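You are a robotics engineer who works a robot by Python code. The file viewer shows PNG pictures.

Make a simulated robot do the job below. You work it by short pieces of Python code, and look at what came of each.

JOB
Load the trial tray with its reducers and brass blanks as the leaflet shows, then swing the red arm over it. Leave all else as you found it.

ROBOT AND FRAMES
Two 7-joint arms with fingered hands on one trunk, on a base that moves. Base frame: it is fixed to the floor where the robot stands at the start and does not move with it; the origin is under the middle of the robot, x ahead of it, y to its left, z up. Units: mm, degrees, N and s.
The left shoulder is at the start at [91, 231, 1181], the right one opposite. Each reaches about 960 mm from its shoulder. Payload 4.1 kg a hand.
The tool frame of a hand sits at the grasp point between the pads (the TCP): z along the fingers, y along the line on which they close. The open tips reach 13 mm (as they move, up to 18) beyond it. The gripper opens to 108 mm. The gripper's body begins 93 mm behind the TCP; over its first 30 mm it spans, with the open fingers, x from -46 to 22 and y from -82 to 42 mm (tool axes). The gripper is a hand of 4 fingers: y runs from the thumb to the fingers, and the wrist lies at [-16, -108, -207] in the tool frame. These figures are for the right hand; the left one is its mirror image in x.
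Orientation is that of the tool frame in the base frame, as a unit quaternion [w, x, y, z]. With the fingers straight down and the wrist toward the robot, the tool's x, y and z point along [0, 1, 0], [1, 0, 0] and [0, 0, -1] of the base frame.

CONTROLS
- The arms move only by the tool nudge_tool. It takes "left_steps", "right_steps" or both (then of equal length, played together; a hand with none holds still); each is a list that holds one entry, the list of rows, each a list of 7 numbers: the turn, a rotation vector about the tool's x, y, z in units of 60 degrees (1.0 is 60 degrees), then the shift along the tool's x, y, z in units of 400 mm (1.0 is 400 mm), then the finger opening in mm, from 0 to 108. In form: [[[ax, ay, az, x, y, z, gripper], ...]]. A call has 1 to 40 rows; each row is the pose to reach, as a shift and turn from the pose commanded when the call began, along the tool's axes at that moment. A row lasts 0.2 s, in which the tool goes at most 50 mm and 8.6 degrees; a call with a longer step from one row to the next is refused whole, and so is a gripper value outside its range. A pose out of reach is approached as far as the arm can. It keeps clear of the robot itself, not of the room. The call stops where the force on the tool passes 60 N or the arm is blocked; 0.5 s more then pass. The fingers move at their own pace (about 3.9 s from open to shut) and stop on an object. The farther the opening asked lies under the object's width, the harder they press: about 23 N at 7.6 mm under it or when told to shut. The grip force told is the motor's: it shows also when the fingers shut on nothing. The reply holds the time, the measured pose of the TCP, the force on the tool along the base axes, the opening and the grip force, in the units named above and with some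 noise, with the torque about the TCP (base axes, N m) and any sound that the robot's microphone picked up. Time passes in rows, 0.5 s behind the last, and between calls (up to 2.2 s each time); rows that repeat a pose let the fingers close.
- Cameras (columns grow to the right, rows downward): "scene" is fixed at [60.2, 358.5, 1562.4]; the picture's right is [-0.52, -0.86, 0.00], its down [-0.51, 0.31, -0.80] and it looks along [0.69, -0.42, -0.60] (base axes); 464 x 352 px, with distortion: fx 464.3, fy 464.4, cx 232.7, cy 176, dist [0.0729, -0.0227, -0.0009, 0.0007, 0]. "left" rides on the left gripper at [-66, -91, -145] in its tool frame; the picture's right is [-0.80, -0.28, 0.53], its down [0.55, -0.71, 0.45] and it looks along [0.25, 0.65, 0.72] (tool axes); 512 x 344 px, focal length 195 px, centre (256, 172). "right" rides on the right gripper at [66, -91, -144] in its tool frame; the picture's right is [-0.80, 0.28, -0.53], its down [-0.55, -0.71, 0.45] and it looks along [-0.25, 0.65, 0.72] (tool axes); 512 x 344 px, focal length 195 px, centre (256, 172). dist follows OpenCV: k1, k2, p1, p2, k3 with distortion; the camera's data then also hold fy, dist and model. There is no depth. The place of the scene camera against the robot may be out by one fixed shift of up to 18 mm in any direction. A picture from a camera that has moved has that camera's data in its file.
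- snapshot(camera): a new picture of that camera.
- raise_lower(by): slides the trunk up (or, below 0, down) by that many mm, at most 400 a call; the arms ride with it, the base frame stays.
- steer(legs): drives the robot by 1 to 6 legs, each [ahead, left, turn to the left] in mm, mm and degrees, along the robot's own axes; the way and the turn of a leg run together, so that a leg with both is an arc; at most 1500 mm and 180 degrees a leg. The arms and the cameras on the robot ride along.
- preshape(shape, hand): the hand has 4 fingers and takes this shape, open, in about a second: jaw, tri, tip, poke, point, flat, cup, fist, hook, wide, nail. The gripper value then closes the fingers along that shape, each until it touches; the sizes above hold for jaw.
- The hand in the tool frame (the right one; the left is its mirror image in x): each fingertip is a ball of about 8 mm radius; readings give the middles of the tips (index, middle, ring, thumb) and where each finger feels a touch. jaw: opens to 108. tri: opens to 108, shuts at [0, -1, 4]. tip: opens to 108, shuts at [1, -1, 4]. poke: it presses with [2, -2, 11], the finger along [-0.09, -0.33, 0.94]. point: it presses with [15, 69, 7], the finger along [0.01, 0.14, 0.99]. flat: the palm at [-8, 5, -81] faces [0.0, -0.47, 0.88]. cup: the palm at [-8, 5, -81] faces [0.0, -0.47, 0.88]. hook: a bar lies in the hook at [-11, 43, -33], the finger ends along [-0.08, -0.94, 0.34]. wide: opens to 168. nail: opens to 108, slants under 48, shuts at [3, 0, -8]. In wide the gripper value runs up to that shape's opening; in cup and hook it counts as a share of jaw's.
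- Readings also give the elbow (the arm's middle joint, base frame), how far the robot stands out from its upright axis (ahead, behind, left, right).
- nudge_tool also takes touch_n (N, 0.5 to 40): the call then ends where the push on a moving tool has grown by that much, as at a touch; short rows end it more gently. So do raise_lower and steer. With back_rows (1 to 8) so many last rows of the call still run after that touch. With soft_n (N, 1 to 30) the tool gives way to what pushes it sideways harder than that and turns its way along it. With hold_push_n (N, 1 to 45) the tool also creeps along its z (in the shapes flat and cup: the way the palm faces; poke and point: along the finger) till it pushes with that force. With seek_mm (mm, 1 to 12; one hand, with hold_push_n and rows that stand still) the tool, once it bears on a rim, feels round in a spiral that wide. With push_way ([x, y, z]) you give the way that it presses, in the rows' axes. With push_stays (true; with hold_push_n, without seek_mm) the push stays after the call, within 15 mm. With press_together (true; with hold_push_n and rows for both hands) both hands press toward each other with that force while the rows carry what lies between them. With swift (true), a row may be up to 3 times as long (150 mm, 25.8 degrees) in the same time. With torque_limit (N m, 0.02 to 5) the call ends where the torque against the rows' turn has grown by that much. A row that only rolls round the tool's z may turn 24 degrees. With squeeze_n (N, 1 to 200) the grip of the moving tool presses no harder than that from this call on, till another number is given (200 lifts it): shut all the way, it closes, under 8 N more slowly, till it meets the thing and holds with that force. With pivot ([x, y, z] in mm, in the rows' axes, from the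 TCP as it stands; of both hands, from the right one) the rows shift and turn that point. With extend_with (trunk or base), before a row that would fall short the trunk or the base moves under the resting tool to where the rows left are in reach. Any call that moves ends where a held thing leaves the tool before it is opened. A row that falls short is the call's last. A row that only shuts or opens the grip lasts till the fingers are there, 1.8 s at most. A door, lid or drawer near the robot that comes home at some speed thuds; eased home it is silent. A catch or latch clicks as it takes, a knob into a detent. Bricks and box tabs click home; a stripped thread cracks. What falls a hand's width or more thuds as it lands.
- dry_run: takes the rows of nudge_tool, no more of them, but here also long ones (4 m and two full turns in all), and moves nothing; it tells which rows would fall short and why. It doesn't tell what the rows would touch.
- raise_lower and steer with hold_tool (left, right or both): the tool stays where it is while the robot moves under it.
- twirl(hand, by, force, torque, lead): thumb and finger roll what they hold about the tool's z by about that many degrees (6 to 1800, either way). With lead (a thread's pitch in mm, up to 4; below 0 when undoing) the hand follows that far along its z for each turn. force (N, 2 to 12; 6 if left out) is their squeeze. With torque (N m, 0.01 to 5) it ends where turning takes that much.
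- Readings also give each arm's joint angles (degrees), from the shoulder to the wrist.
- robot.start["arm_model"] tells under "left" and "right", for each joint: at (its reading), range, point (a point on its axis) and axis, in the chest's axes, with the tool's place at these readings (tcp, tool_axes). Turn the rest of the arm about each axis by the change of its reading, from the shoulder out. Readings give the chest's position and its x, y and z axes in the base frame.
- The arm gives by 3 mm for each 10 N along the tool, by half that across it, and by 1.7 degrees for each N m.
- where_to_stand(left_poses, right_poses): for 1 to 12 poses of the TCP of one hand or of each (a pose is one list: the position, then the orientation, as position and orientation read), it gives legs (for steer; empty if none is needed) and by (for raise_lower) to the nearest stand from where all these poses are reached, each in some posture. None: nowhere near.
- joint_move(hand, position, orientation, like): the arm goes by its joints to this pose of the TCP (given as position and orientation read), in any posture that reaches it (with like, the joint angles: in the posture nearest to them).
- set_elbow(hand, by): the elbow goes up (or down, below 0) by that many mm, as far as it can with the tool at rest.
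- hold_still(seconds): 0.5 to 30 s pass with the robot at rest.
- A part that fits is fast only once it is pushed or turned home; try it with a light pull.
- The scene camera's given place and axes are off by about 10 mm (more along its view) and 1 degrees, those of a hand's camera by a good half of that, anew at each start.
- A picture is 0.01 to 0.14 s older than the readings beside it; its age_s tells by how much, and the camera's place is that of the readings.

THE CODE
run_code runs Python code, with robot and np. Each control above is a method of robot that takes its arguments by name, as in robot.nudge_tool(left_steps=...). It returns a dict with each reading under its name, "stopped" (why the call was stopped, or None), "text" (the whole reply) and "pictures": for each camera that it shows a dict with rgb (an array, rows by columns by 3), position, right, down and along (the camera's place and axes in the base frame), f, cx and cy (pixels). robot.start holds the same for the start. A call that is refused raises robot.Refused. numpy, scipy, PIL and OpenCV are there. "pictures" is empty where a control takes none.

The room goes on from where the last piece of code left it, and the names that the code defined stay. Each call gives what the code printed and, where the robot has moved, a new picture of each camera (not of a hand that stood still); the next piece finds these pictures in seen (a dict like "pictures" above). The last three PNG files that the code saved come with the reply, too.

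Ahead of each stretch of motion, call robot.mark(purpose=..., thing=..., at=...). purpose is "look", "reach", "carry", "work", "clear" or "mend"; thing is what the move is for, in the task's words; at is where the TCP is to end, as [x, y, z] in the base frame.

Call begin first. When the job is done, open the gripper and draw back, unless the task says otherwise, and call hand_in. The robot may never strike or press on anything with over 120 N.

Request:
begin()

```text
The code runs in /workdir/runs/start0.
time_s: 0.0
left_position: [471.6, 119.0, 1203.2]
left_orientation: [0.0, 0.707, 0.707, 0.0]
left_contact_force: [-0.9, 0.6, -0.3]
left_moment: [0.01, 0.01, -0.04]
left_finger_gap: 107.5
left_grip_force: 0.0
left_shape: jaw
left_fingertips: [[-9.7, 60.8, 4.0], [10.0, 61.5, 4.7], [28.5, 62.0, -0.2], [7.2, -61.7, 1.5]]
left_joint angles: [104.9, 65.5, -56.1, 118.0, -90.7, 98.6, -104.1]
left_elbow: [349.4, 464.9, 1347.7]
right_position: [572.6, -291.8, 1132.8]
right_orientation: [-0.002, 0.707, 0.707, 0.0]
right_contact_force: [0.4, -0.2, 0.7]
right_moment: [-0.01, 0.0, -0.03]
right_finger_gap: 107.8
right_grip_force: 0.1
right_shape: jaw
right_fingertips: [[8.9, 60.3, 4.4], [-10.0, 61.8, 3.9], [-28.5, 62.2, 0.3], [-7.3, -61.2, 2.3]]
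right_joint angles: [64.4, 74.5, -26.1, 108.8, -105.0, 95.2, -137.1]
right_elbow: [296.6, -557.1, 1193.1]
trunk travel left (down, up): [-661.0, 279.0]
robot x, y, heading: [1.7, 3.2, -0.2]
stands out: [654.0, 289.0, 533.0, 638.0]
chest position: [3.2, -0.7, 1154.2]
chest axes: [[1.0, 0.0, -0.0038], [0.0, 1.0, 0.0007], [0.0038, -0.0007, 1.0]]
at 0 s; pictures: scene, right, left
```

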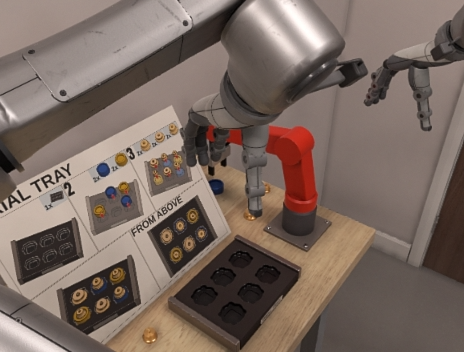

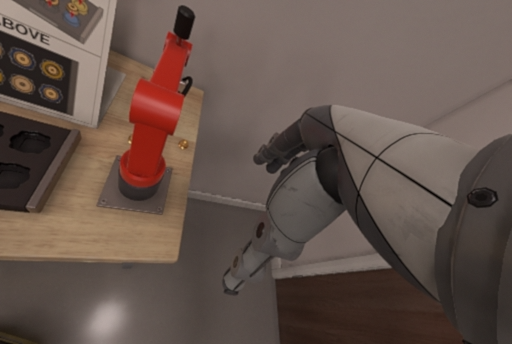

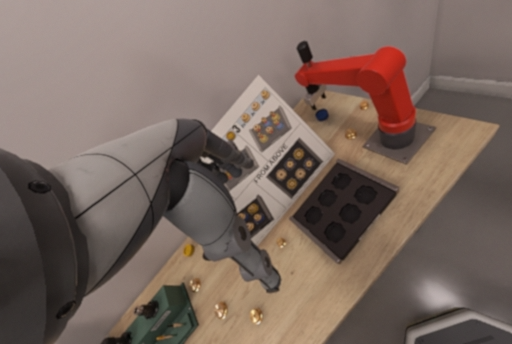

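```python
import cv2, numpy as np
from PIL import Image
print(robot.start.keys())
P=robot.start['pictures']
for k,p in P.items():
    print(k,{a:(b if a!='rgb' else b.shape) for a,b in p.items()})
def save(rgb,name,box=None,s=3):
    if box: rgb=rgb[box[1]:box[3],box[0]:box[2]]
    Image.fromarray(rgb).resize((int(rgb.shape[1]*s),int(rgb.shape[0]*s)),Image.LANCZOS).save(name)
save(P['scene']['rgb'],'a.png',(0,90,260,352),5)
save(P['left']['rgb'],'b.png',None,3)
save(P['right']['rgb'],'c.png',None,3)
print(robot.start['arm_model'])
```

```text
dict_keys(['stopped', 'text', 'time_s', 'left_position', 'left_orientation', 'left_contact_force', 'left_moment', 'left_finger_gap', 'left_grip_force', 'left_shape', 'left_fingertips', 'left_joint angles', 'left_elbow', 'right_position', 'right_orientation', 'right_contact_force', 'right_moment', 'right_finger_gap', 'right_grip_force', 'right_shape', 'right_fingertips', 'right_joint angles', 'right_elbow', 'trunk travel left (down, up)', 'robot x, y, heading', 'stands out', 'chest position', 'chest axes', 'pictures', 'arm_model'])
scene {'position': array([  60.2,  358.5, 1562.4]), 'right': array([-0.5175, -0.8557,  0.    ]), 'down': array([-0.5111,  0.3091, -0.802 ]), 'along': array([ 0.6862, -0.4151, -0.5973]), 'f': 464.3, 'cx': 232.7, 'cy': 176.0, 'fy': 464.4, 'dist': array([ 0.0729, -0.0227, -0.0009,  0.0007,  0.    ]), 'model': 'radial', 'age_s': 0.088, 'rgb': (352, 464, 3)}
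right {'position': array([ 481.3, -225.2, 1278.6]), 'right': array([ 0.283 , -0.7987,  0.5309]), 'down': array([-0.7067, -0.5479, -0.4477]), 'along': array([ 0.6485, -0.2485, -0.7195]), 'f': 194.8, 'cx': 256.0, 'cy': 172.0, 'age_s': 0.027, 'rgb': (344, 512, 3)}
left {'position': array([ 381.2,   54.1, 1347.5]), 'right': array([-0.2839, -0.7973, -0.5326]), 'down': array([-0.7067,  0.5495, -0.4458]), 'along': array([ 0.6481,  0.2499, -0.7194]), 'f': 194.8, 'cx': 256.0, 'cy': 172.0, 'age_s': 0.031, 'rgb': (344, 512, 3)}
{'left': {'at': [104.92, 65.53, -56.11, 117.99, -90.74, 98.61, -104.07], 'range': [[-66.0, 170.0], [-23.0, 147.0], [-147.0, 147.0], [2.0, 144.0], [-164.0, 164.0], [-115.0, 115.0], [-172.0, 172.0]], 'point': [[65.7, 166.4, 0.4], [86.6, 232.0, 26.6], [160.2, 308.2, 71.0], [346.3, 462.9, 190.5], [381.4, 369.2, 236.8], [353.6, 138.1, 258.2], [387.0, 138.1, 214.5]], 'axis': [[0.0011, -0.9555, -0.2949], [-0.261, -0.2849, 0.9223], [-0.6408, -0.6635, -0.3863], [0.6192, -0.1493, -0.7709], [-0.1, 0.9588, -0.266], [0.7708, 0.2437, 0.5887], [-0.6071, 0.0009, 0.7946]], 'slides': [False, False, False, False, False, False, False], 'tcp': [463.2, 121.7, 51.9], 'tool_axes': [[0.0, 1.0, -0.0011], [1.0, 0.0, 0.0067], [0.0067, -0.0011, -1.0]]}, 'right': {'at': [64.36, 74.48, -26.1, 108.79, -105.03, 95.18, -137.12], 'range': [[-66.0, 170.0], [-23.0, 147.0], [-147.0, 147.0], [2.0, 144.0], [-164.0, 164.0], [-115.0, 115.0], [-172.0, 172.0]], 'point': [[65.7, -164.9, 0.7], [85.2, -234.8, 12.6], [141.2, -335.1, 15.8], [294.4, -555.8, 40.6], [371.7, -506.0, 101.4], [454.3, -306.0, 189.9], [487.7, -306.0, 146.2]], 'axis': [[-0.0011, -0.9551, 0.2962], [-0.4294, -0.267, -0.8627], [0.4871, -0.8729, 0.0277], [-0.494, -0.2492, 0.833], [0.5249, 0.6782, 0.5143], [-0.5413, 0.7323, -0.4133], [0.6068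, -0.0001, -0.7949]], 'slides': [False, False, False, False, False, False, False], 'tcp': [563.8, -289.8, -16.4], 'tool_axes': [[-0.0005, 1.0, -0.0005], [1.0, 0.0005, 0.0062], [0.0062, -0.0005, -1.0]]}}
at 0 s; pictures: a.png, b.png, c.png
```

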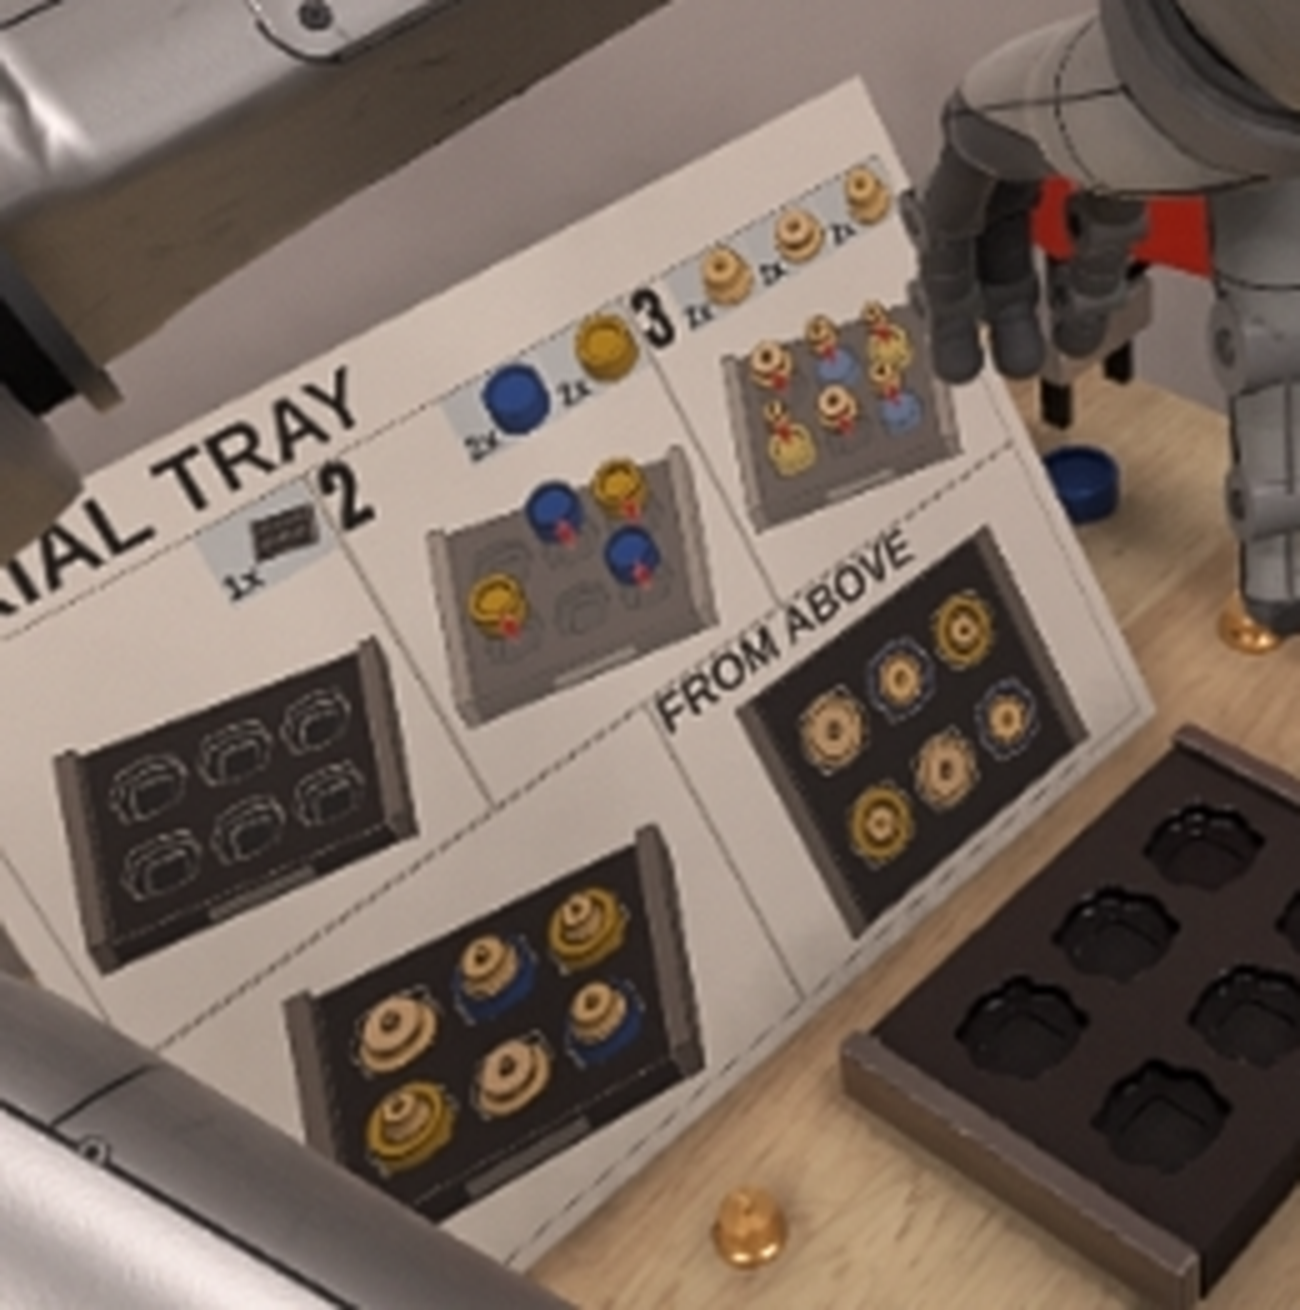

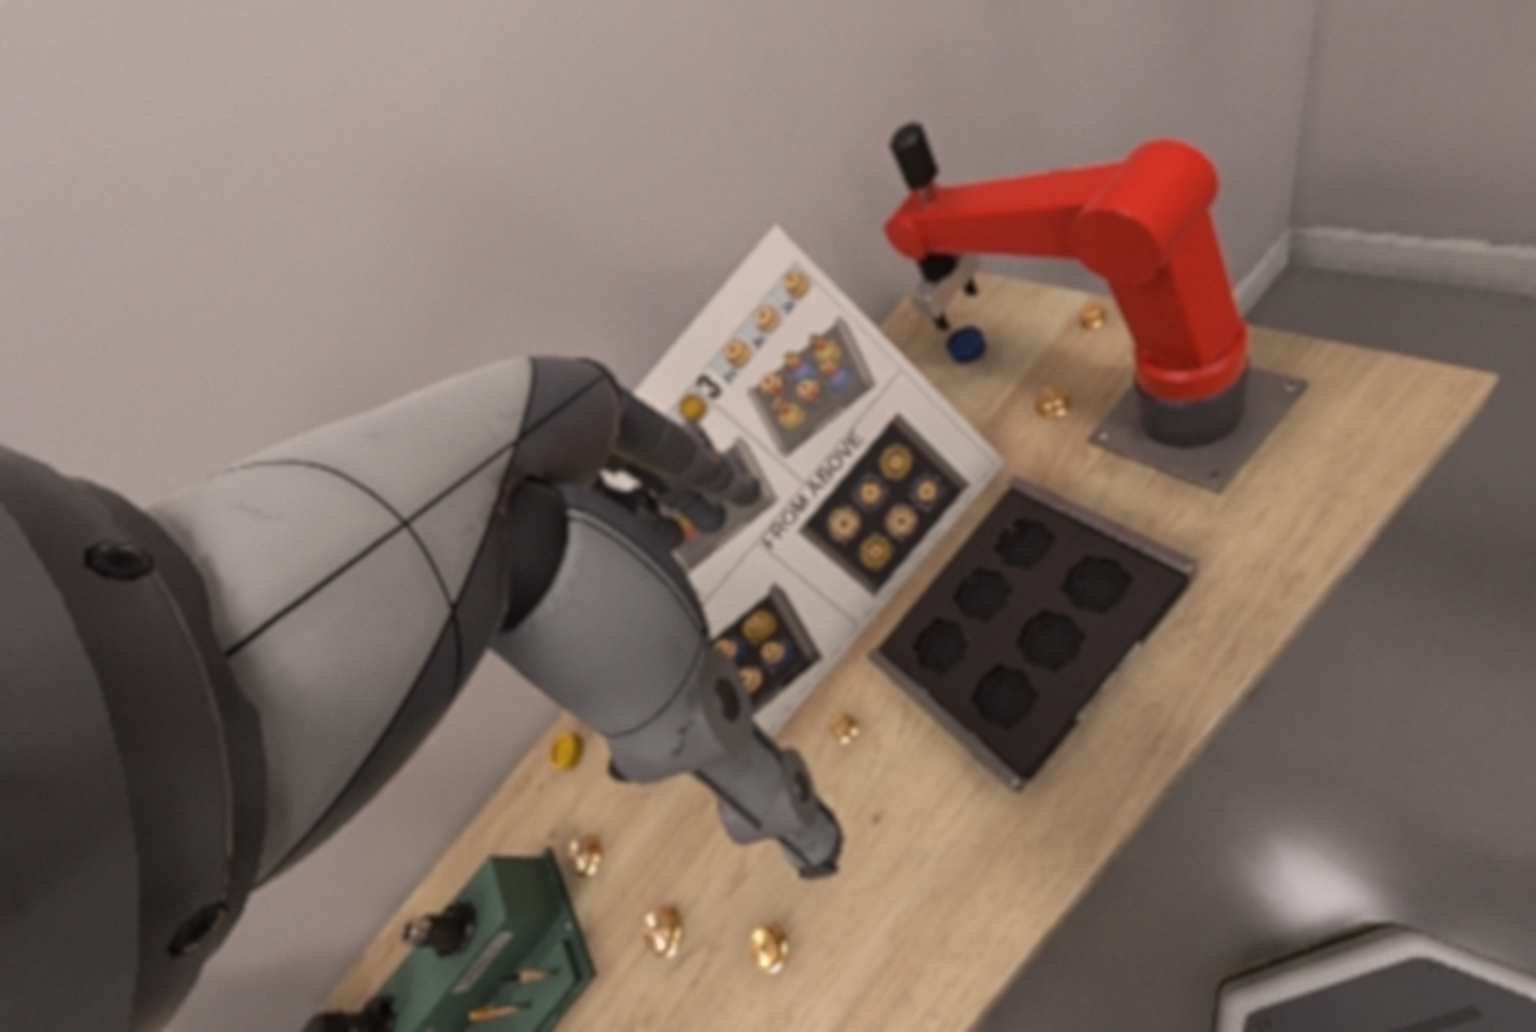

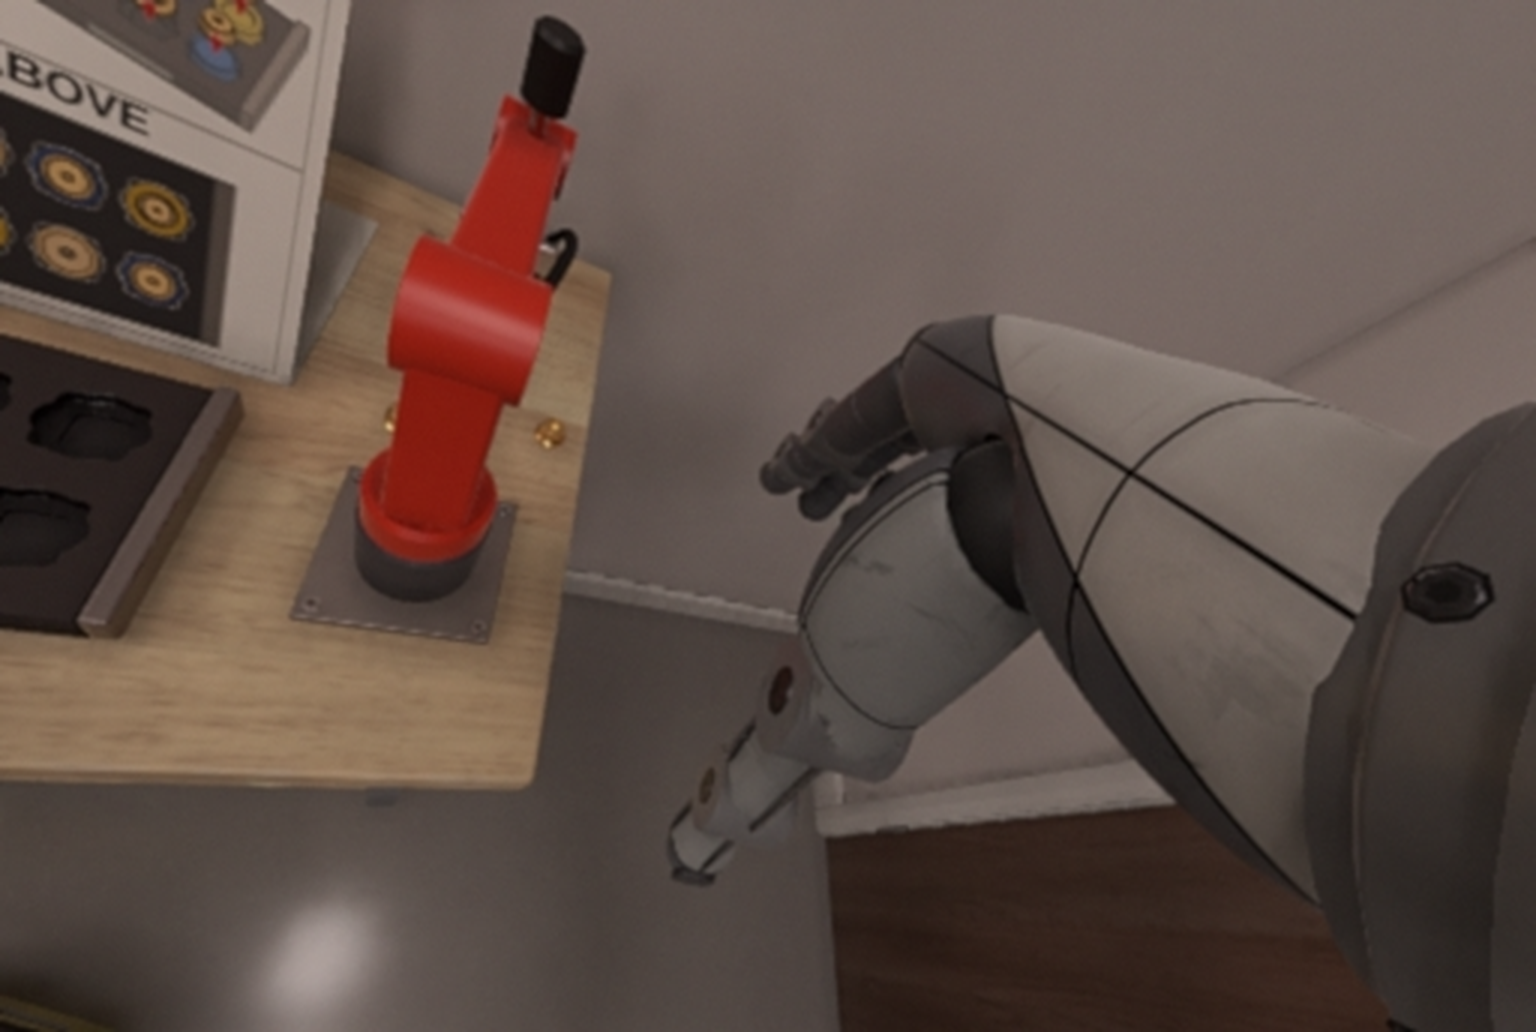

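```python
from scipy.spatial.transform import Rotation as Rot
np.set_printoptions(precision=1,suppress=True,linewidth=160)
def ray(p,u,v):
    if 'dist' in p:
        K=np.array([[p['f'],0,p['cx']],[0,p['fy'],p['cy']],[0,0,1]])
        x,y=cv2.undistortPoints(np.array([[[u,v]]],float),K,np.array(p['dist']))[0,0]
    else:
        x=(u-p['cx'])/p['f']; y=(v-p['cy'])/p['f']
    d=np.array(p['right'])*x+np.array(p['down'])*y+np.array(p['along'])
    return np.array(p['position'],float),d/np.linalg.norm(d)
def proj(p,X):
    X=np.atleast_2d(np.array(X,float))-p['position']
    z=X@p['along']; x=X@p['right']/z; y=X@p['down']/z
    if 'dist' in p:
        k1,k2,p1,p2,k3=p['dist']; r2=x*x+y*y; g=1+k1*r2+k2*r2**2+k3*r2**3
        x,y=x*g+2*p1*x*y+p2*(r2+2*x*x), y*g+p1*(r2+2*y*y)+2*p2*x*y
    return np.squeeze(np.c_[x*p['f']+p['cx'],y*p.get('fy',p['f'])+p['cy']])
def onz(p,u,v,z):
    o,d=ray(p,u,v); return o+d*(z-o[2])/d[2]
def tri(obs):
    A=np.zeros((3,3));b=np.zeros(3);R=[]
    for p,u,v in obs:
        o,d=ray(p,u,v);M=np.eye(3)-np.outer(d,d);A+=M;b+=M@o;R.append((o,M))
    X=np.linalg.solve(A,b)
    return X,np.array([np.linalg.norm(M@(X-o)) for o,M in R])
def snap(c,n=6):
    ps=[robot.snapshot(camera=c)['pictures'][c] for _ in range(n)]
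    p=dict(ps[-1]); p['rgb']=np.mean([q['rgb'].astype(float) for q in ps],0).round().astype(np.uint8)
    for k in ['position','right','down','along']: p[k]=np.mean([q[k] for q in ps],0)
    return p
S0,L0,R0=snap('scene'),snap('left'),snap('right')
print(S0['position'],L0['position'],R0['position'])
print('table corner',tri([(S0,375,231),(L0,1497/3,376/3),(R0,530/3,778/3)]))
print('plate corner',tri([(S0,331.5,223),(L0,1307/3,383/3),(R0,487/3,640/3)]))
print('plate corner2',tri([(S0,306,251),(L0,1219/3,491/3),(R0,291/3,617/3)]))
print('leaflet corner',tri([(S0,1155/5,90+712/5),(L0,1005/3,464/3),(R0,291/3,380/3)]))
print('tray corner',tri([(S0,1183/5,90+730/5),(L0,1016/3,479/3),(R0,232/3,390/3)]))
print('leaf top',tri([(S0,860/5,90+75/5),(L0,776/3,225/3)]))
print('knob top',tri([(R0,559/3,33/3),(L0,907/3,135/3)]))
print('blue',tri([(S0,1080/5,90+480/5),(L0,966/3,344/3)]))
print('blank',tri([(S0,750/5,90+1228/5),(L0,845/3,729/3)]))
save(S0['rgb'],'a.png',(130,100,400,352),5)
save(L0['rgb'],'b.png',(150,190,330,344),7)
save(S0['rgb'],'c.png',(80,110,200,240),9)
```

```text
[  60.2  358.5 1562.4] [ 381.2   54.1 1347.5] [ 481.3 -225.2 1278.6]
table corner (array([ 557.6, -294.4,  845.9]), array([14.8,  7. ,  7.9]))
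plate corner (array([ 617. , -220.5,  859.1]), array([14. ,  7.7,  6.8]))
plate corner2 (array([ 578.3, -121.8,  857. ]), array([11.5,  7. ,  4.6]))
leaflet corner (array([703.9, -16.7, 861. ]), array([10.2,  4.5,  8.1]))
tray corner (array([669.7, -11.6, 880.4]), array([8.8, 4. , 5.3]))
leaf top (array([ 818.5,   38.7, 1127.6]), array([1.4, 1.4]))
knob top (array([ 829.3,  -74. , 1110.6]), array([1.9, 1.9]))
blue (array([825. , -54.4, 891.6]), array([5.2, 5.2]))
blank (array([560.2, 230.8, 850.2]), array([5.8, 5.8]))
at 0 s; pictures: a.png, b.png, c.png
```

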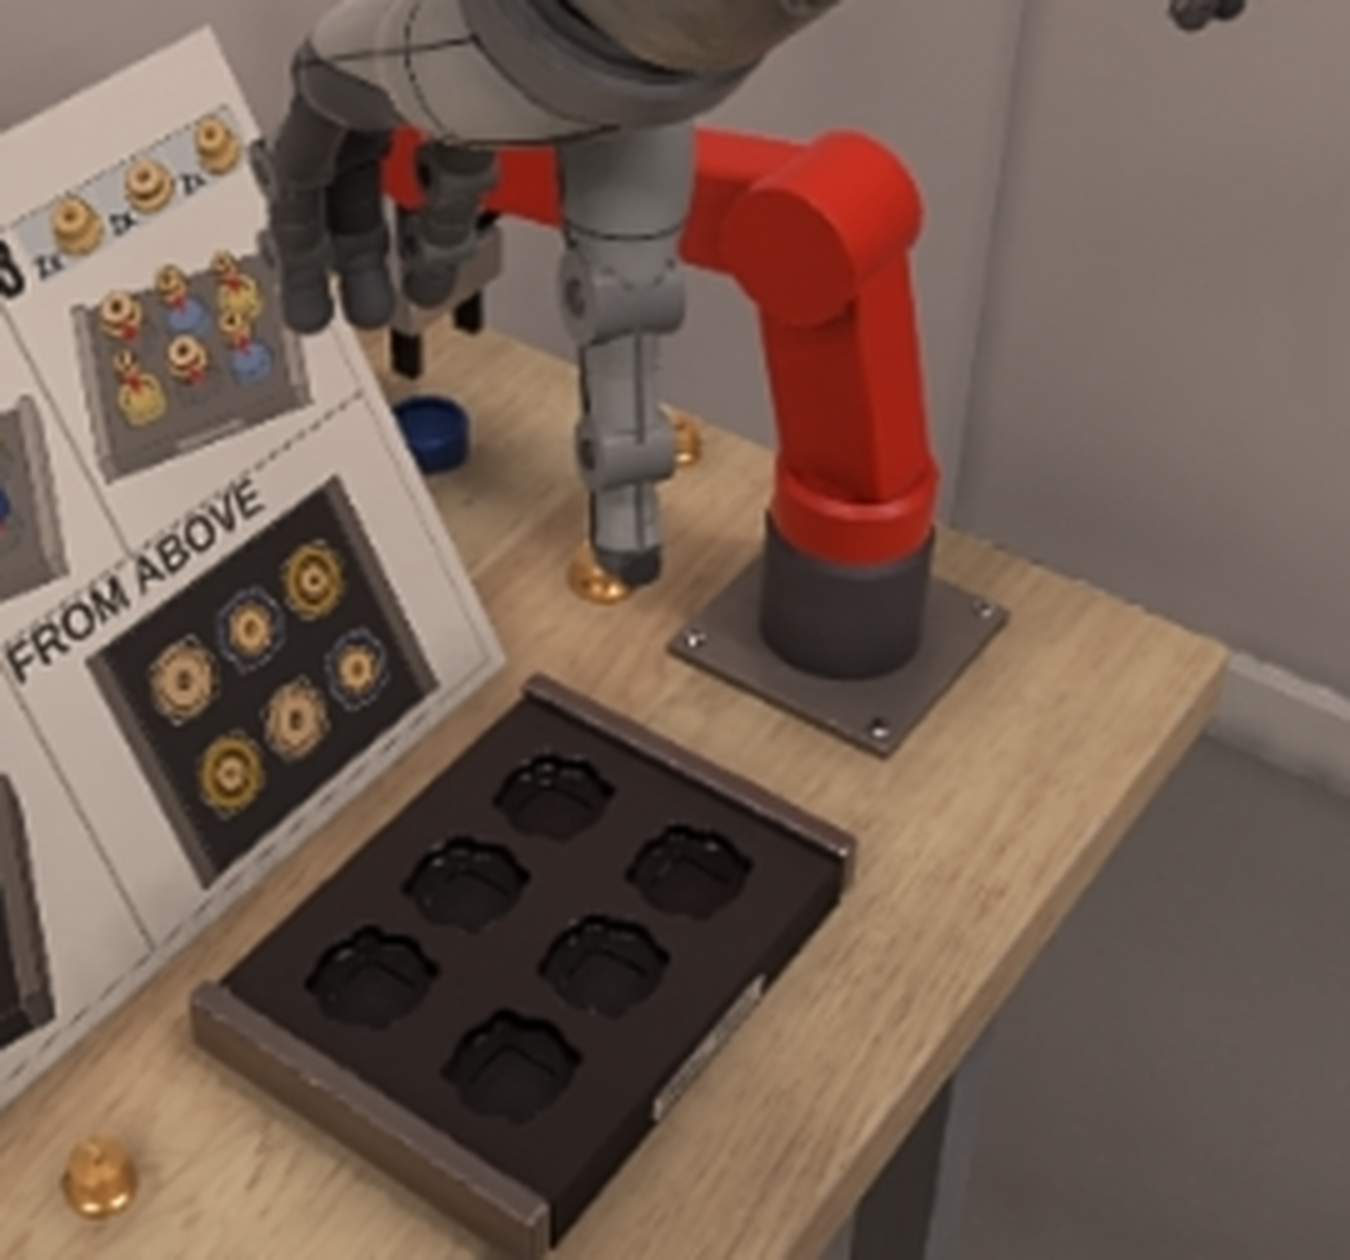

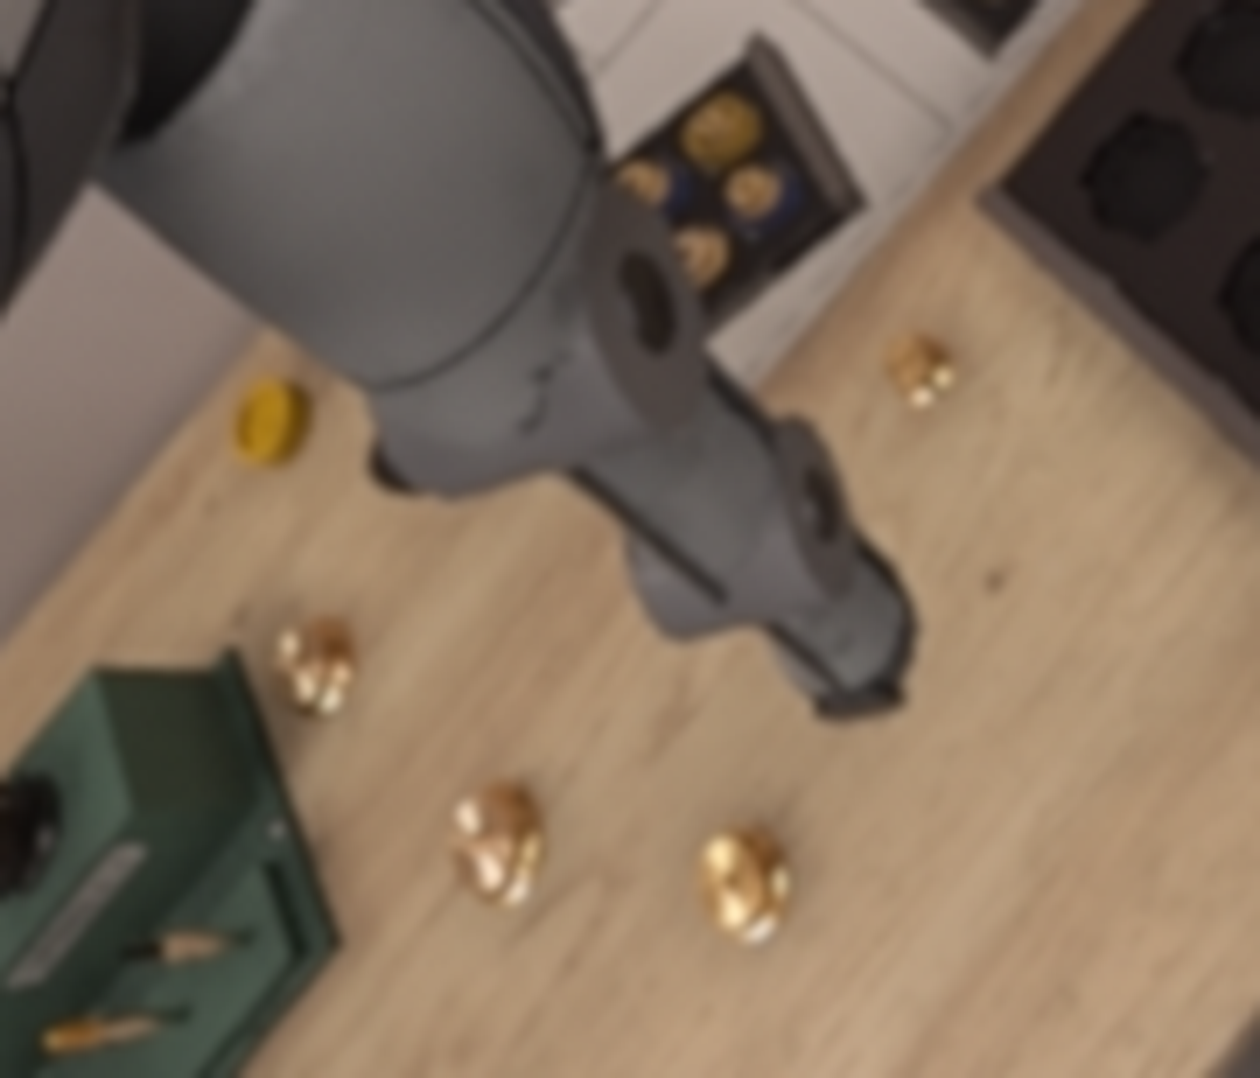

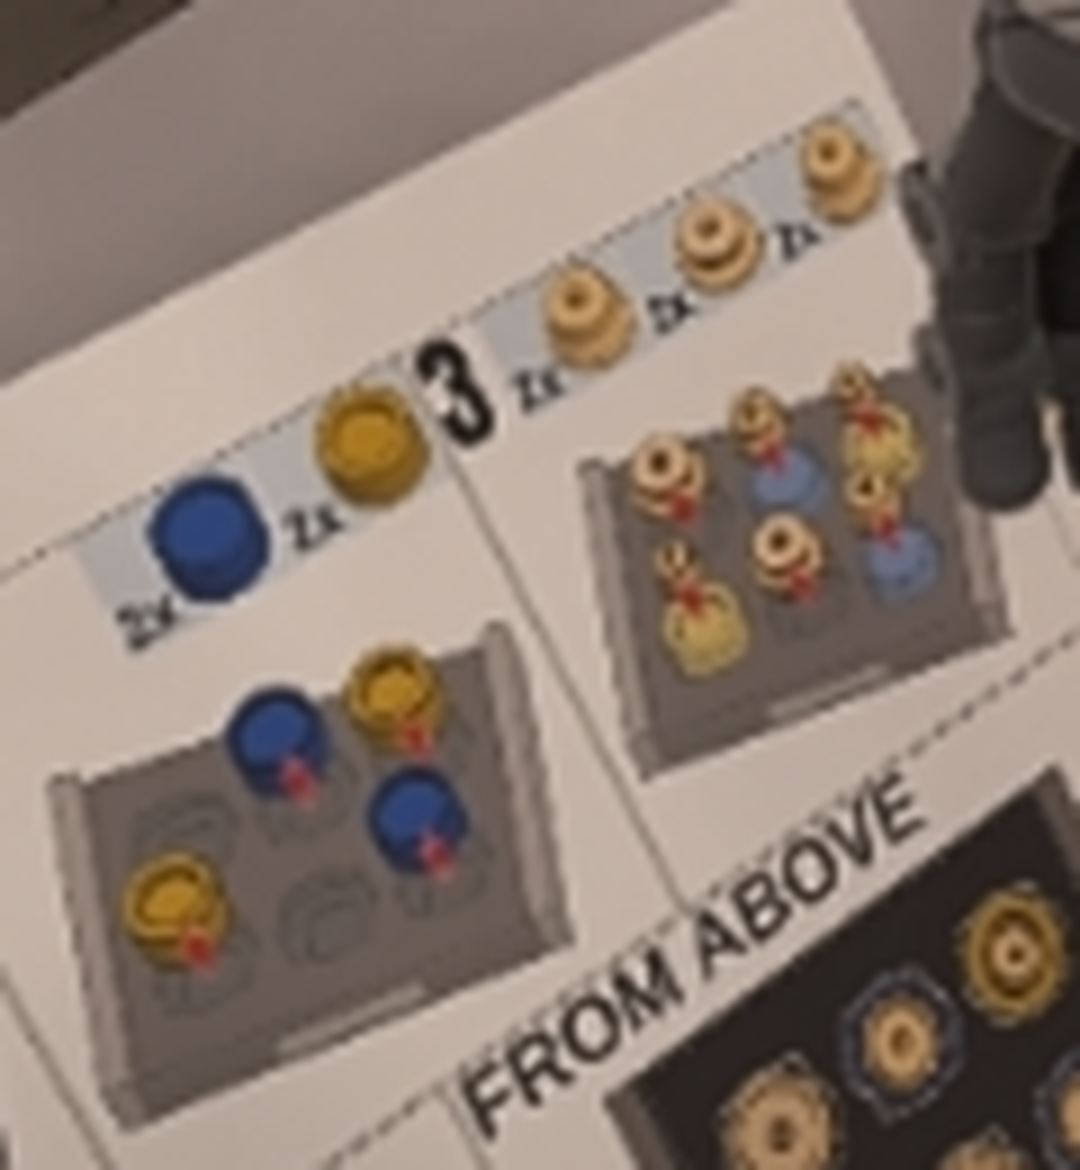

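```python
def ortho(p,z,xr,yr,res=1.0,grid=100):
    xs=np.arange(xr[1],xr[0],-res); ys=np.arange(yr[1],yr[0],-res)
    X,Y=np.meshgrid(xs,ys,indexing='ij')
    pts=np.c_[X.ravel(),Y.ravel(),np.full(X.size,z)]
    uv=proj(p,pts).astype(np.float32)
    bad=((pts-p['position'])@p['along'])<10
    uv[bad]=-10
    im=cv2.remap(p['rgb'],uv[:,0].reshape(X.shape),uv[:,1].reshape(X.shape),cv2.INTER_CUBIC)
    if grid:
        for x in range(int(np.ceil(xr[0]/grid)*grid),int(xr[1]),grid):
            r=int(round((xr[1]-x)/res)); im[r:r+1,::3]=(0,255,255); cv2.putText(im,str(x),(2,r-2),0,0.45,(0,255,255))
        for y in range(int(np.ceil(yr[0]/grid)*grid),int(yr[1]),grid):
            c=int(round((yr[1]-y)/res)); im[::3,c:c+1]=(0,255,255); cv2.putText(im,str(y),(c+2,12),0,0.45,(0,255,255))
    return im
Image.fromarray(ortho(L0,850,(100,1100),(-400,1100),1.0)).save('a.png')
Image.fromarray(ortho(S0,850,(300,1100),(-400,500),1.0)).save('b.png')
Image.fromarray(ortho(R0,850,(300,1100),(-400,500),1.0)).save('c.png')
```

```text
at 0 s; pictures: a.png, b.png, c.png
```

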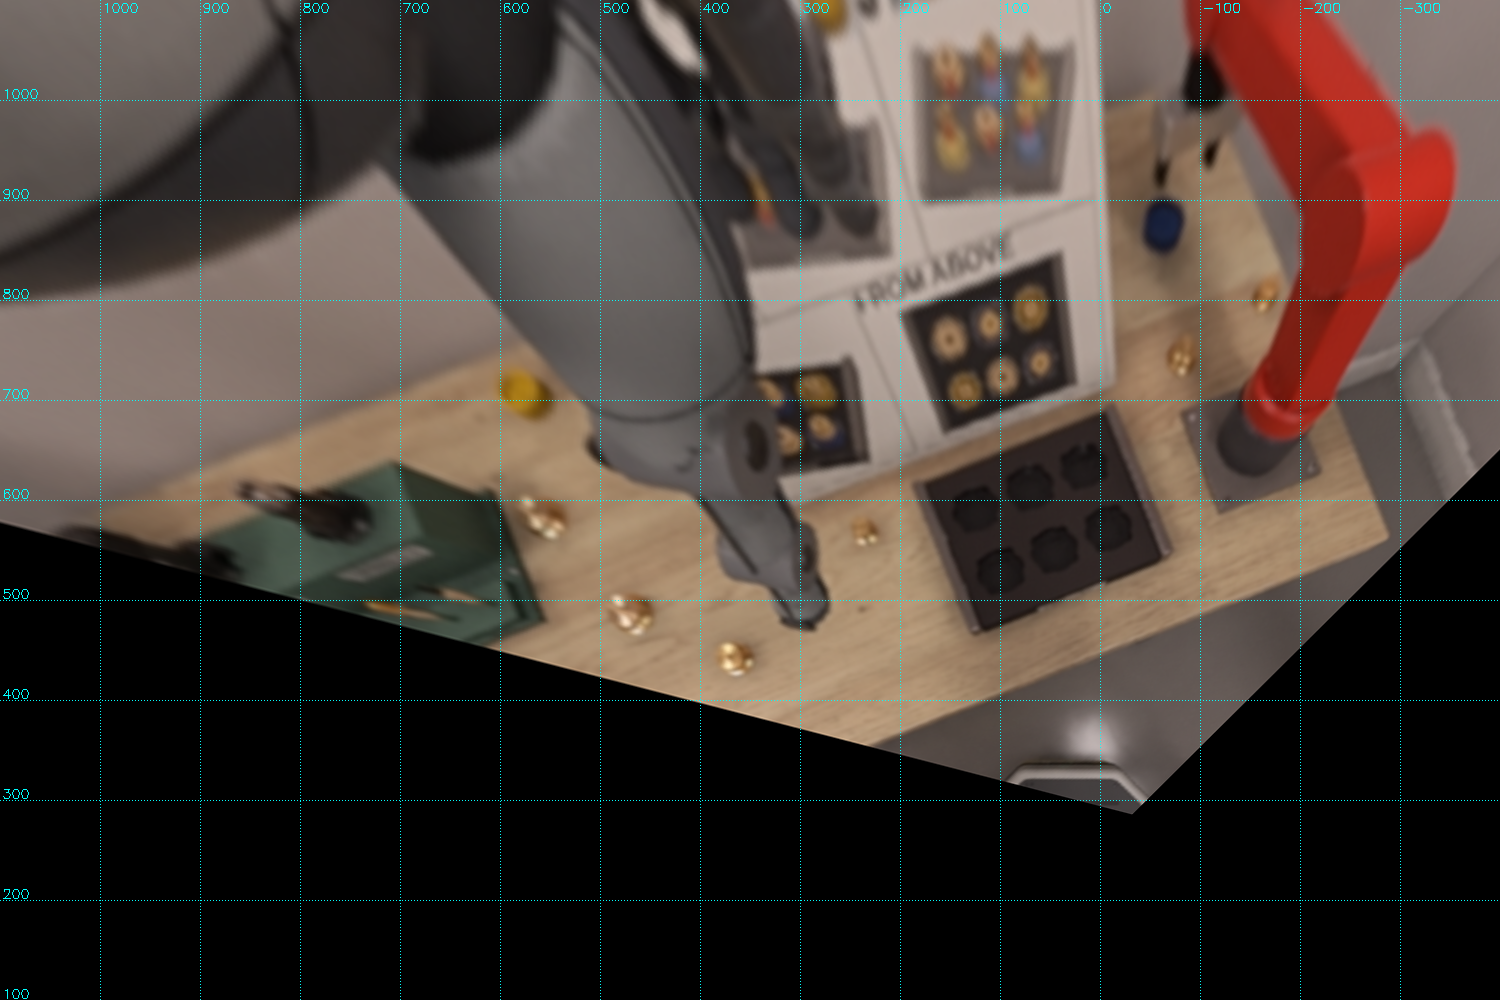

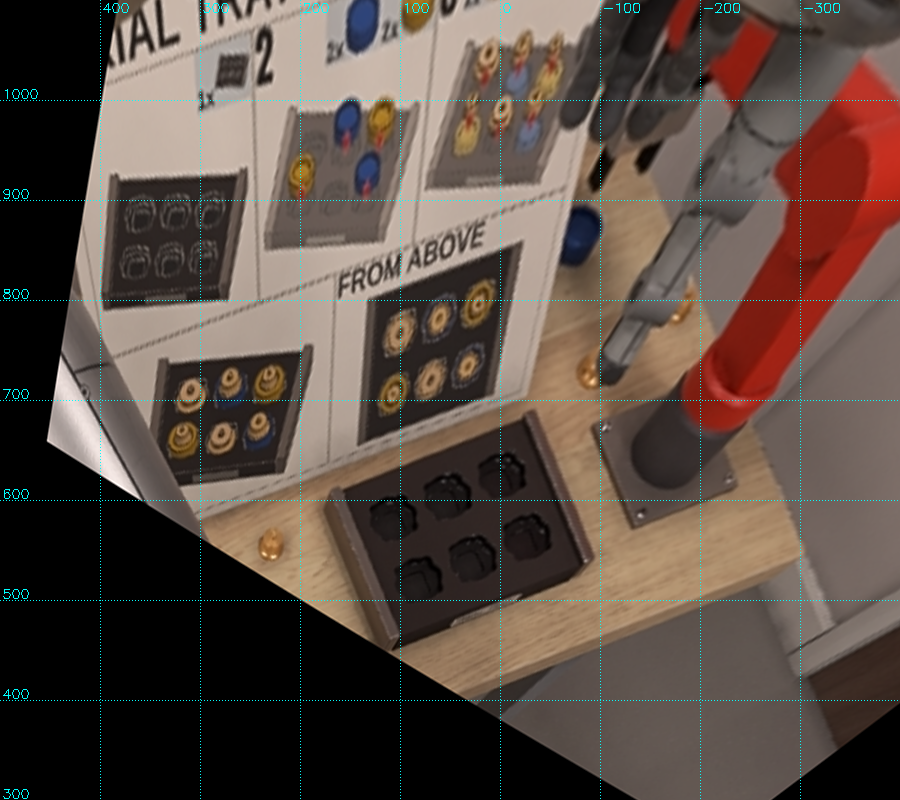

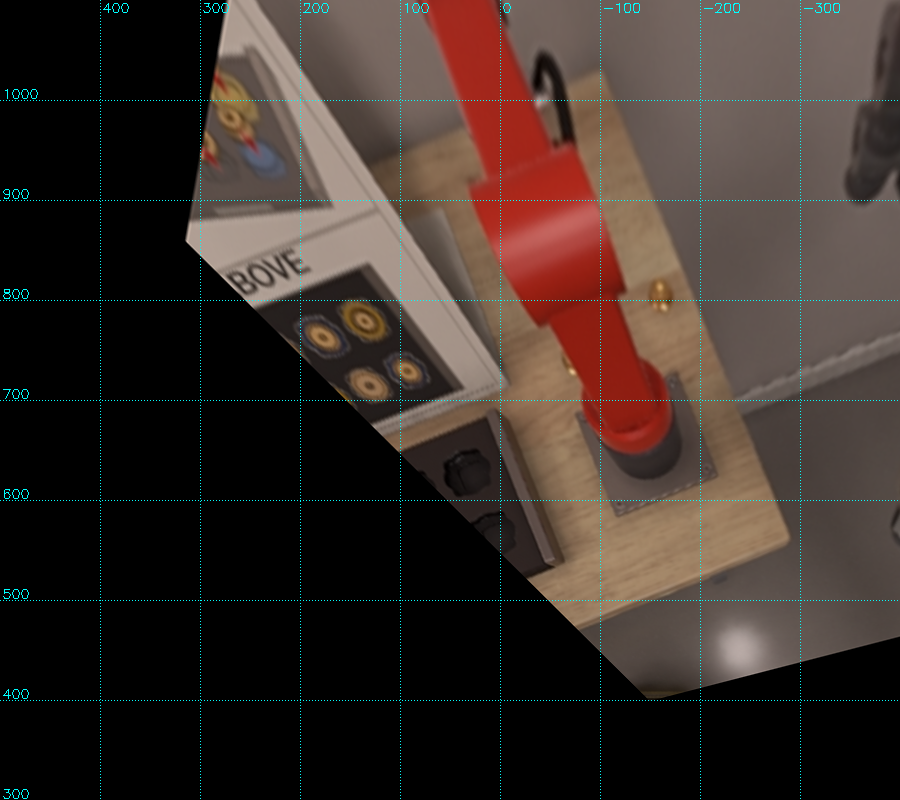

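```python
from scipy.spatial.transform import Slerp
from scipy.interpolate import CubicSpline
RD=Rot.from_matrix(np.array([[0,1,0],[1,0,0],[0,0,-1]],float))
def ori(yaw,pitch=0,roll=0):
    # pitch>0: fingers lean forward (away from wrist); roll about the forward axis
    return Rot.from_euler('z',yaw,degrees=True)*Rot.from_euler('y',-pitch,degrees=True)*Rot.from_euler('x',roll,degrees=True)*RD
def q2R(q): return Rot.from_quat([q[1],q[2],q[3],q[0]])
def R2q(R): x,y,z,w=R.as_quat(); return [float(w),float(x),float(y),float(z)]
def state(n=4):
    rs=[robot.snapshot(camera='scene') for _ in range(n)]
    r=dict(rs[-1])
    for h in ['left','right']:
        r[h+'_position']=np.mean([a[h+'_position'] for a in rs],0)
        r[h+'_R']=Rot.concatenate([q2R(a[h+'_orientation']) for a in rs]).mean()
        r[h+'_fingertips']=np.mean([a[h+'_fingertips'] for a in rs],0)
        r[h+'_contact_force']=np.mean([a[h+'_contact_force'] for a in rs],0)
        r[h+'_finger_gap']=np.mean([a[h+'_finger_gap'] for a in rs],0)
    return r
r=robot.snapshot(camera='scene'); print(r['text'], r.keys())
```

```text
taken dict_keys(['stopped', 'text', 'taken', 'pictures'])
at 0 s; pictures: none, as the robot has not moved
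```

```python
LAST=robot.start
CMD={h:[np.array(LAST[h+'_position'],float),ori(0),108.0] for h in ['left','right']}
def sync(h):
    CMD[h][0]=np.array(LAST[h+'_position'],float); CMD[h][1]=q2R(LAST[h+'_orientation'])
def path(h,wps,v=40,w=7.0,minrows=1,smooth=12,ease=True):
    """wps: list of (pos,R or None,grip or None) -> list of (pos,R,g); corners rounded"""
    p0,R0_,g0=CMD[h]; Ps=[p0];Rs=[R0_];Gs=[g0]
    for wp in wps:
        p,R,g=(list(wp)+[None,None])[:3]
        Ps.append(np.array(p,float));Rs.append(R if R is not None else Rs[-1]);Gs.append(g if g is not None else Gs[-1])
    d=[max(np.linalg.norm(Ps[i+1]-Ps[i])/v,np.degrees((Rs[i+1]*Rs[i].inv()).magnitude())/w,1e-3) for i in range(len(Ps)-1)]
    s=np.r_[0,np.cumsum(d)];T=s[-1]
    n=max(int(np.ceil(T+(1.2 if ease and T>1 else 0))),minrows)
    wt=np.ones(n)
    if ease and n>=3: wt[0]=0.5;wt[-1]=0.35
    ss=np.cumsum(wt)/wt.sum()*T; ss[-1]=T
    sl=Slerp(s,Rot.concatenate(Rs));Ps=np.array(Ps)
    out=[]
    for t in ss:
        hw=min(smooth*3/v,t,T-t); tt=t+np.linspace(-hw,hw,9)
        p=np.array([np.interp(tt,s,Ps[:,k]).mean() for k in range(3)])
        i=min(np.searchsorted(s,t-1e-9),len(s)-1)
        out.append((p,sl(min(t,T)),Gs[max(i,1)]))
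    return out
def rows(h,pp):
    p0,R0_,_=CMD[h]
    return [[*map(float,np.degrees((R0_.inv()*R).as_rotvec())/60),*map(float,R0_.inv().apply(p-p0)/400),float(g)] for p,R,g in pp]
def rep(r,h):
    R=q2R(r[h+'_orientation'])
    print(h,'t',r['time_s'],'stop',r['stopped'],'pos',r[h+'_position'],'err',np.array(r[h+'_position'])-CMD[h][0],'rerr',np.degrees((R*CMD[h][1].inv()).as_rotvec()),'F',r[h+'_contact_force'],'gap',r[h+'_finger_gap'],'grip',r[h+'_grip_force'])
    for k in r:
        if k not in robot.start and not k.startswith('right' if h=='left' else 'left'): print('  ',k,r[k])
def play(pl,**kw):
    global LAST
    n=max(len(p) for p in pl.values())
    pl={h:p+[p[-1]]*(n-len(p)) for h,p in pl.items()}
    r=robot.nudge_tool(**{h+'_steps':[rows(h,p)] for h,p in pl.items()},**kw)
    LAST=r
    for h,p in pl.items():
        CMD[h]=[p[-1][0].copy(),p[-1][1],p[-1][2]]
        rep(r,h)
        if r['stopped'] or 'hold_push_n' in kw or 'soft_n' in kw: sync(h)
    return r
def go(h,wps,v=40,w=7.0,hold=0,minrows=1,smooth=12,**kw):
    p=path(h,wps,v,w,minrows,smooth); p=p+[p[-1]]*hold
    return play({h:p},**kw)
def dry(h,wps,v=45,w=8):
    r=robot.dry_run(**{h+'_steps':[rows(h,path(h,wps,v,w))]}); print(r['text']); return r
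dry('left',[([470,330,1190],ori(15)),([500,470,1100],ori(30)),([690,565,940],ori(40)),([690,565,865],ori(40))])
dry('right',[([700,-280,1130],ori(0)),([860,-65,960],ori(60)),([860,-65,865],ori(60))])
dry('right',[([700,-280,1130],ori(0)),([860,-65,960],ori(100)),([860,-65,865],ori(100))])
```

```text
every row is in reach
left fingertips at the last pose, as now bent (base frame): [[742.0, 599.0, 861.0], [730.0, 614.0, 861.0], [719.0, 628.0, 865.0], [638.0, 533.0, 863.0]]
right hand would fall short: row 7, 8, 9, 10, 11, 12, 13, 14 (row 7: joint 7 at its end (1 is at the shoulder); short by 18.0 mm and 3.0 degrees; the last pose is in reach with the trunk moved by -100.0 mm; with extend_with the robot looks for a place from which the rows are in reach)
right fingertips at the last pose, as now bent (base frame): [[881.0, -6.0, 862.0], [898.0, -15.0, 862.0], [914.0, -24.0, 866.0], [834.0, -120.0, 864.0]]
right hand would fall short: row 7, 8, 9, 10, 11, 12, 13, 14, 15, 16, 17, 18, 19 (row 7: joint 7 at its end (1 is at the shoulder); short by 18.0 mm and 5.0 degrees; no clear posture reaches the last pose from here; it does with the base 200.0 mm ahead and 0.0 to the left; with extend_with the robot looks for a place from which the rows are in reach)
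right fingertips at the last pose, as now bent (base frame): [[839.0, -5.0, 862.0], [857.0, -1.0, 862.0], [875.0, 2.0, 866.0], [876.0, -122.0, 864.0]]
at 0 s; pictures: scene
```

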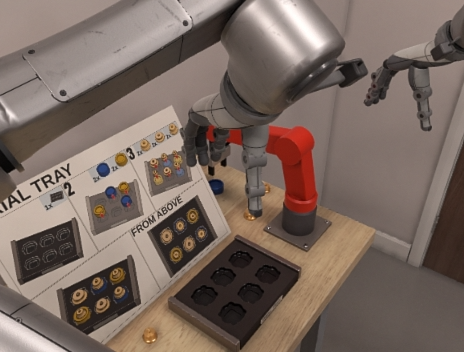

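```python
robot.mark(purpose='reach',thing='yellow reducer',at=[500,470,1100])
LAST=robot.preshape(shape='tri',hand='left')
go('left',[([470,330,1175],ori(18),70),([500,470,1100],ori(30),70)])
L1=snap('left');S1=snap('scene');RL1=LAST
print(LAST['text'])
print(S1['position'],S1['along'])
save(L1['rgb'],'a.png',None,3)
save(S1['rgb'],'b.png',None,3)
Image.fromarray(ortho(L1,850,(100,1100),(-100,1100),1.0)).save('c.png')
```

```text
left t 4.1 stop None pos [501.1, 469.9, 1099.8] err [ 1.1 -0.1 -0.2] rerr [ 0.2  0.  -0.2] F [1.0, 0.5, -0.1] gap 69.1 grip 0.1
   left joints allow a turn about the tool's z of [30.0, -310.0]
time_s: 4.1
left_position: [501.1, 469.9, 1099.8]
left_orientation: [-0.001, 0.501, 0.865, 0.001]
left_contact_force: [1.0, 0.5, -0.1]
left_moment: [-0.02, -0.02, -0.03]
left_finger_gap: 69.1
left_grip_force: 0.1
left_shape: tri
left_fingertips: [[-9.7, 43.8, 4.5], [8.0, 42.1, 4.2], [27.6, -8.1, -58.9], [4.1, -42.6, 2.4]]
left_joint angles: [74.5, 109.2, -59.5, 114.1, -98.4, 75.5, -122.1]
left_elbow: [108.2, 598.6, 1295.9]
right_position: [572.1, -289.6, 1132.4]
right_orientation: [-0.001, 0.707, 0.707, 0.0]
right_contact_force: [0.4, 0.0, 0.1]
right_moment: [0.0, 0.02, -0.02]
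right_finger_gap: 107.8
right_grip_force: 0.1
right_shape: jaw
right_fingertips: [[8.9, 60.3, 4.4], [-10.0, 61.8, 3.9], [-28.5, 62.2, 0.3], [-7.3, -61.2, 2.3]]
right_joint angles: [64.4, 74.4, -26.2, 108.6, -105.1, 95.2, -137.2]
right_elbow: [296.6, -558.0, 1194.9]
left joints allow a turn about the tool's z of: [30.0, -310.0]
trunk travel left (down, up): [-661.0, 279.0]
robot x, y, heading: [1.7, 3.2, -0.2]
stands out: [654.0, 289.0, 677.0, 637.0]
chest position: [4.3, 1.1, 1154.5]
chest axes: [[1.0, 0.0, -0.0031], [-0.0001, 1.0, -0.0004], [0.0031, 0.0004, 1.0]]
[  60.2  358.5 1562.4] [ 0.7 -0.4 -0.6]
at 4 s; pictures: scene, left, a.png, b.png, c.png
```

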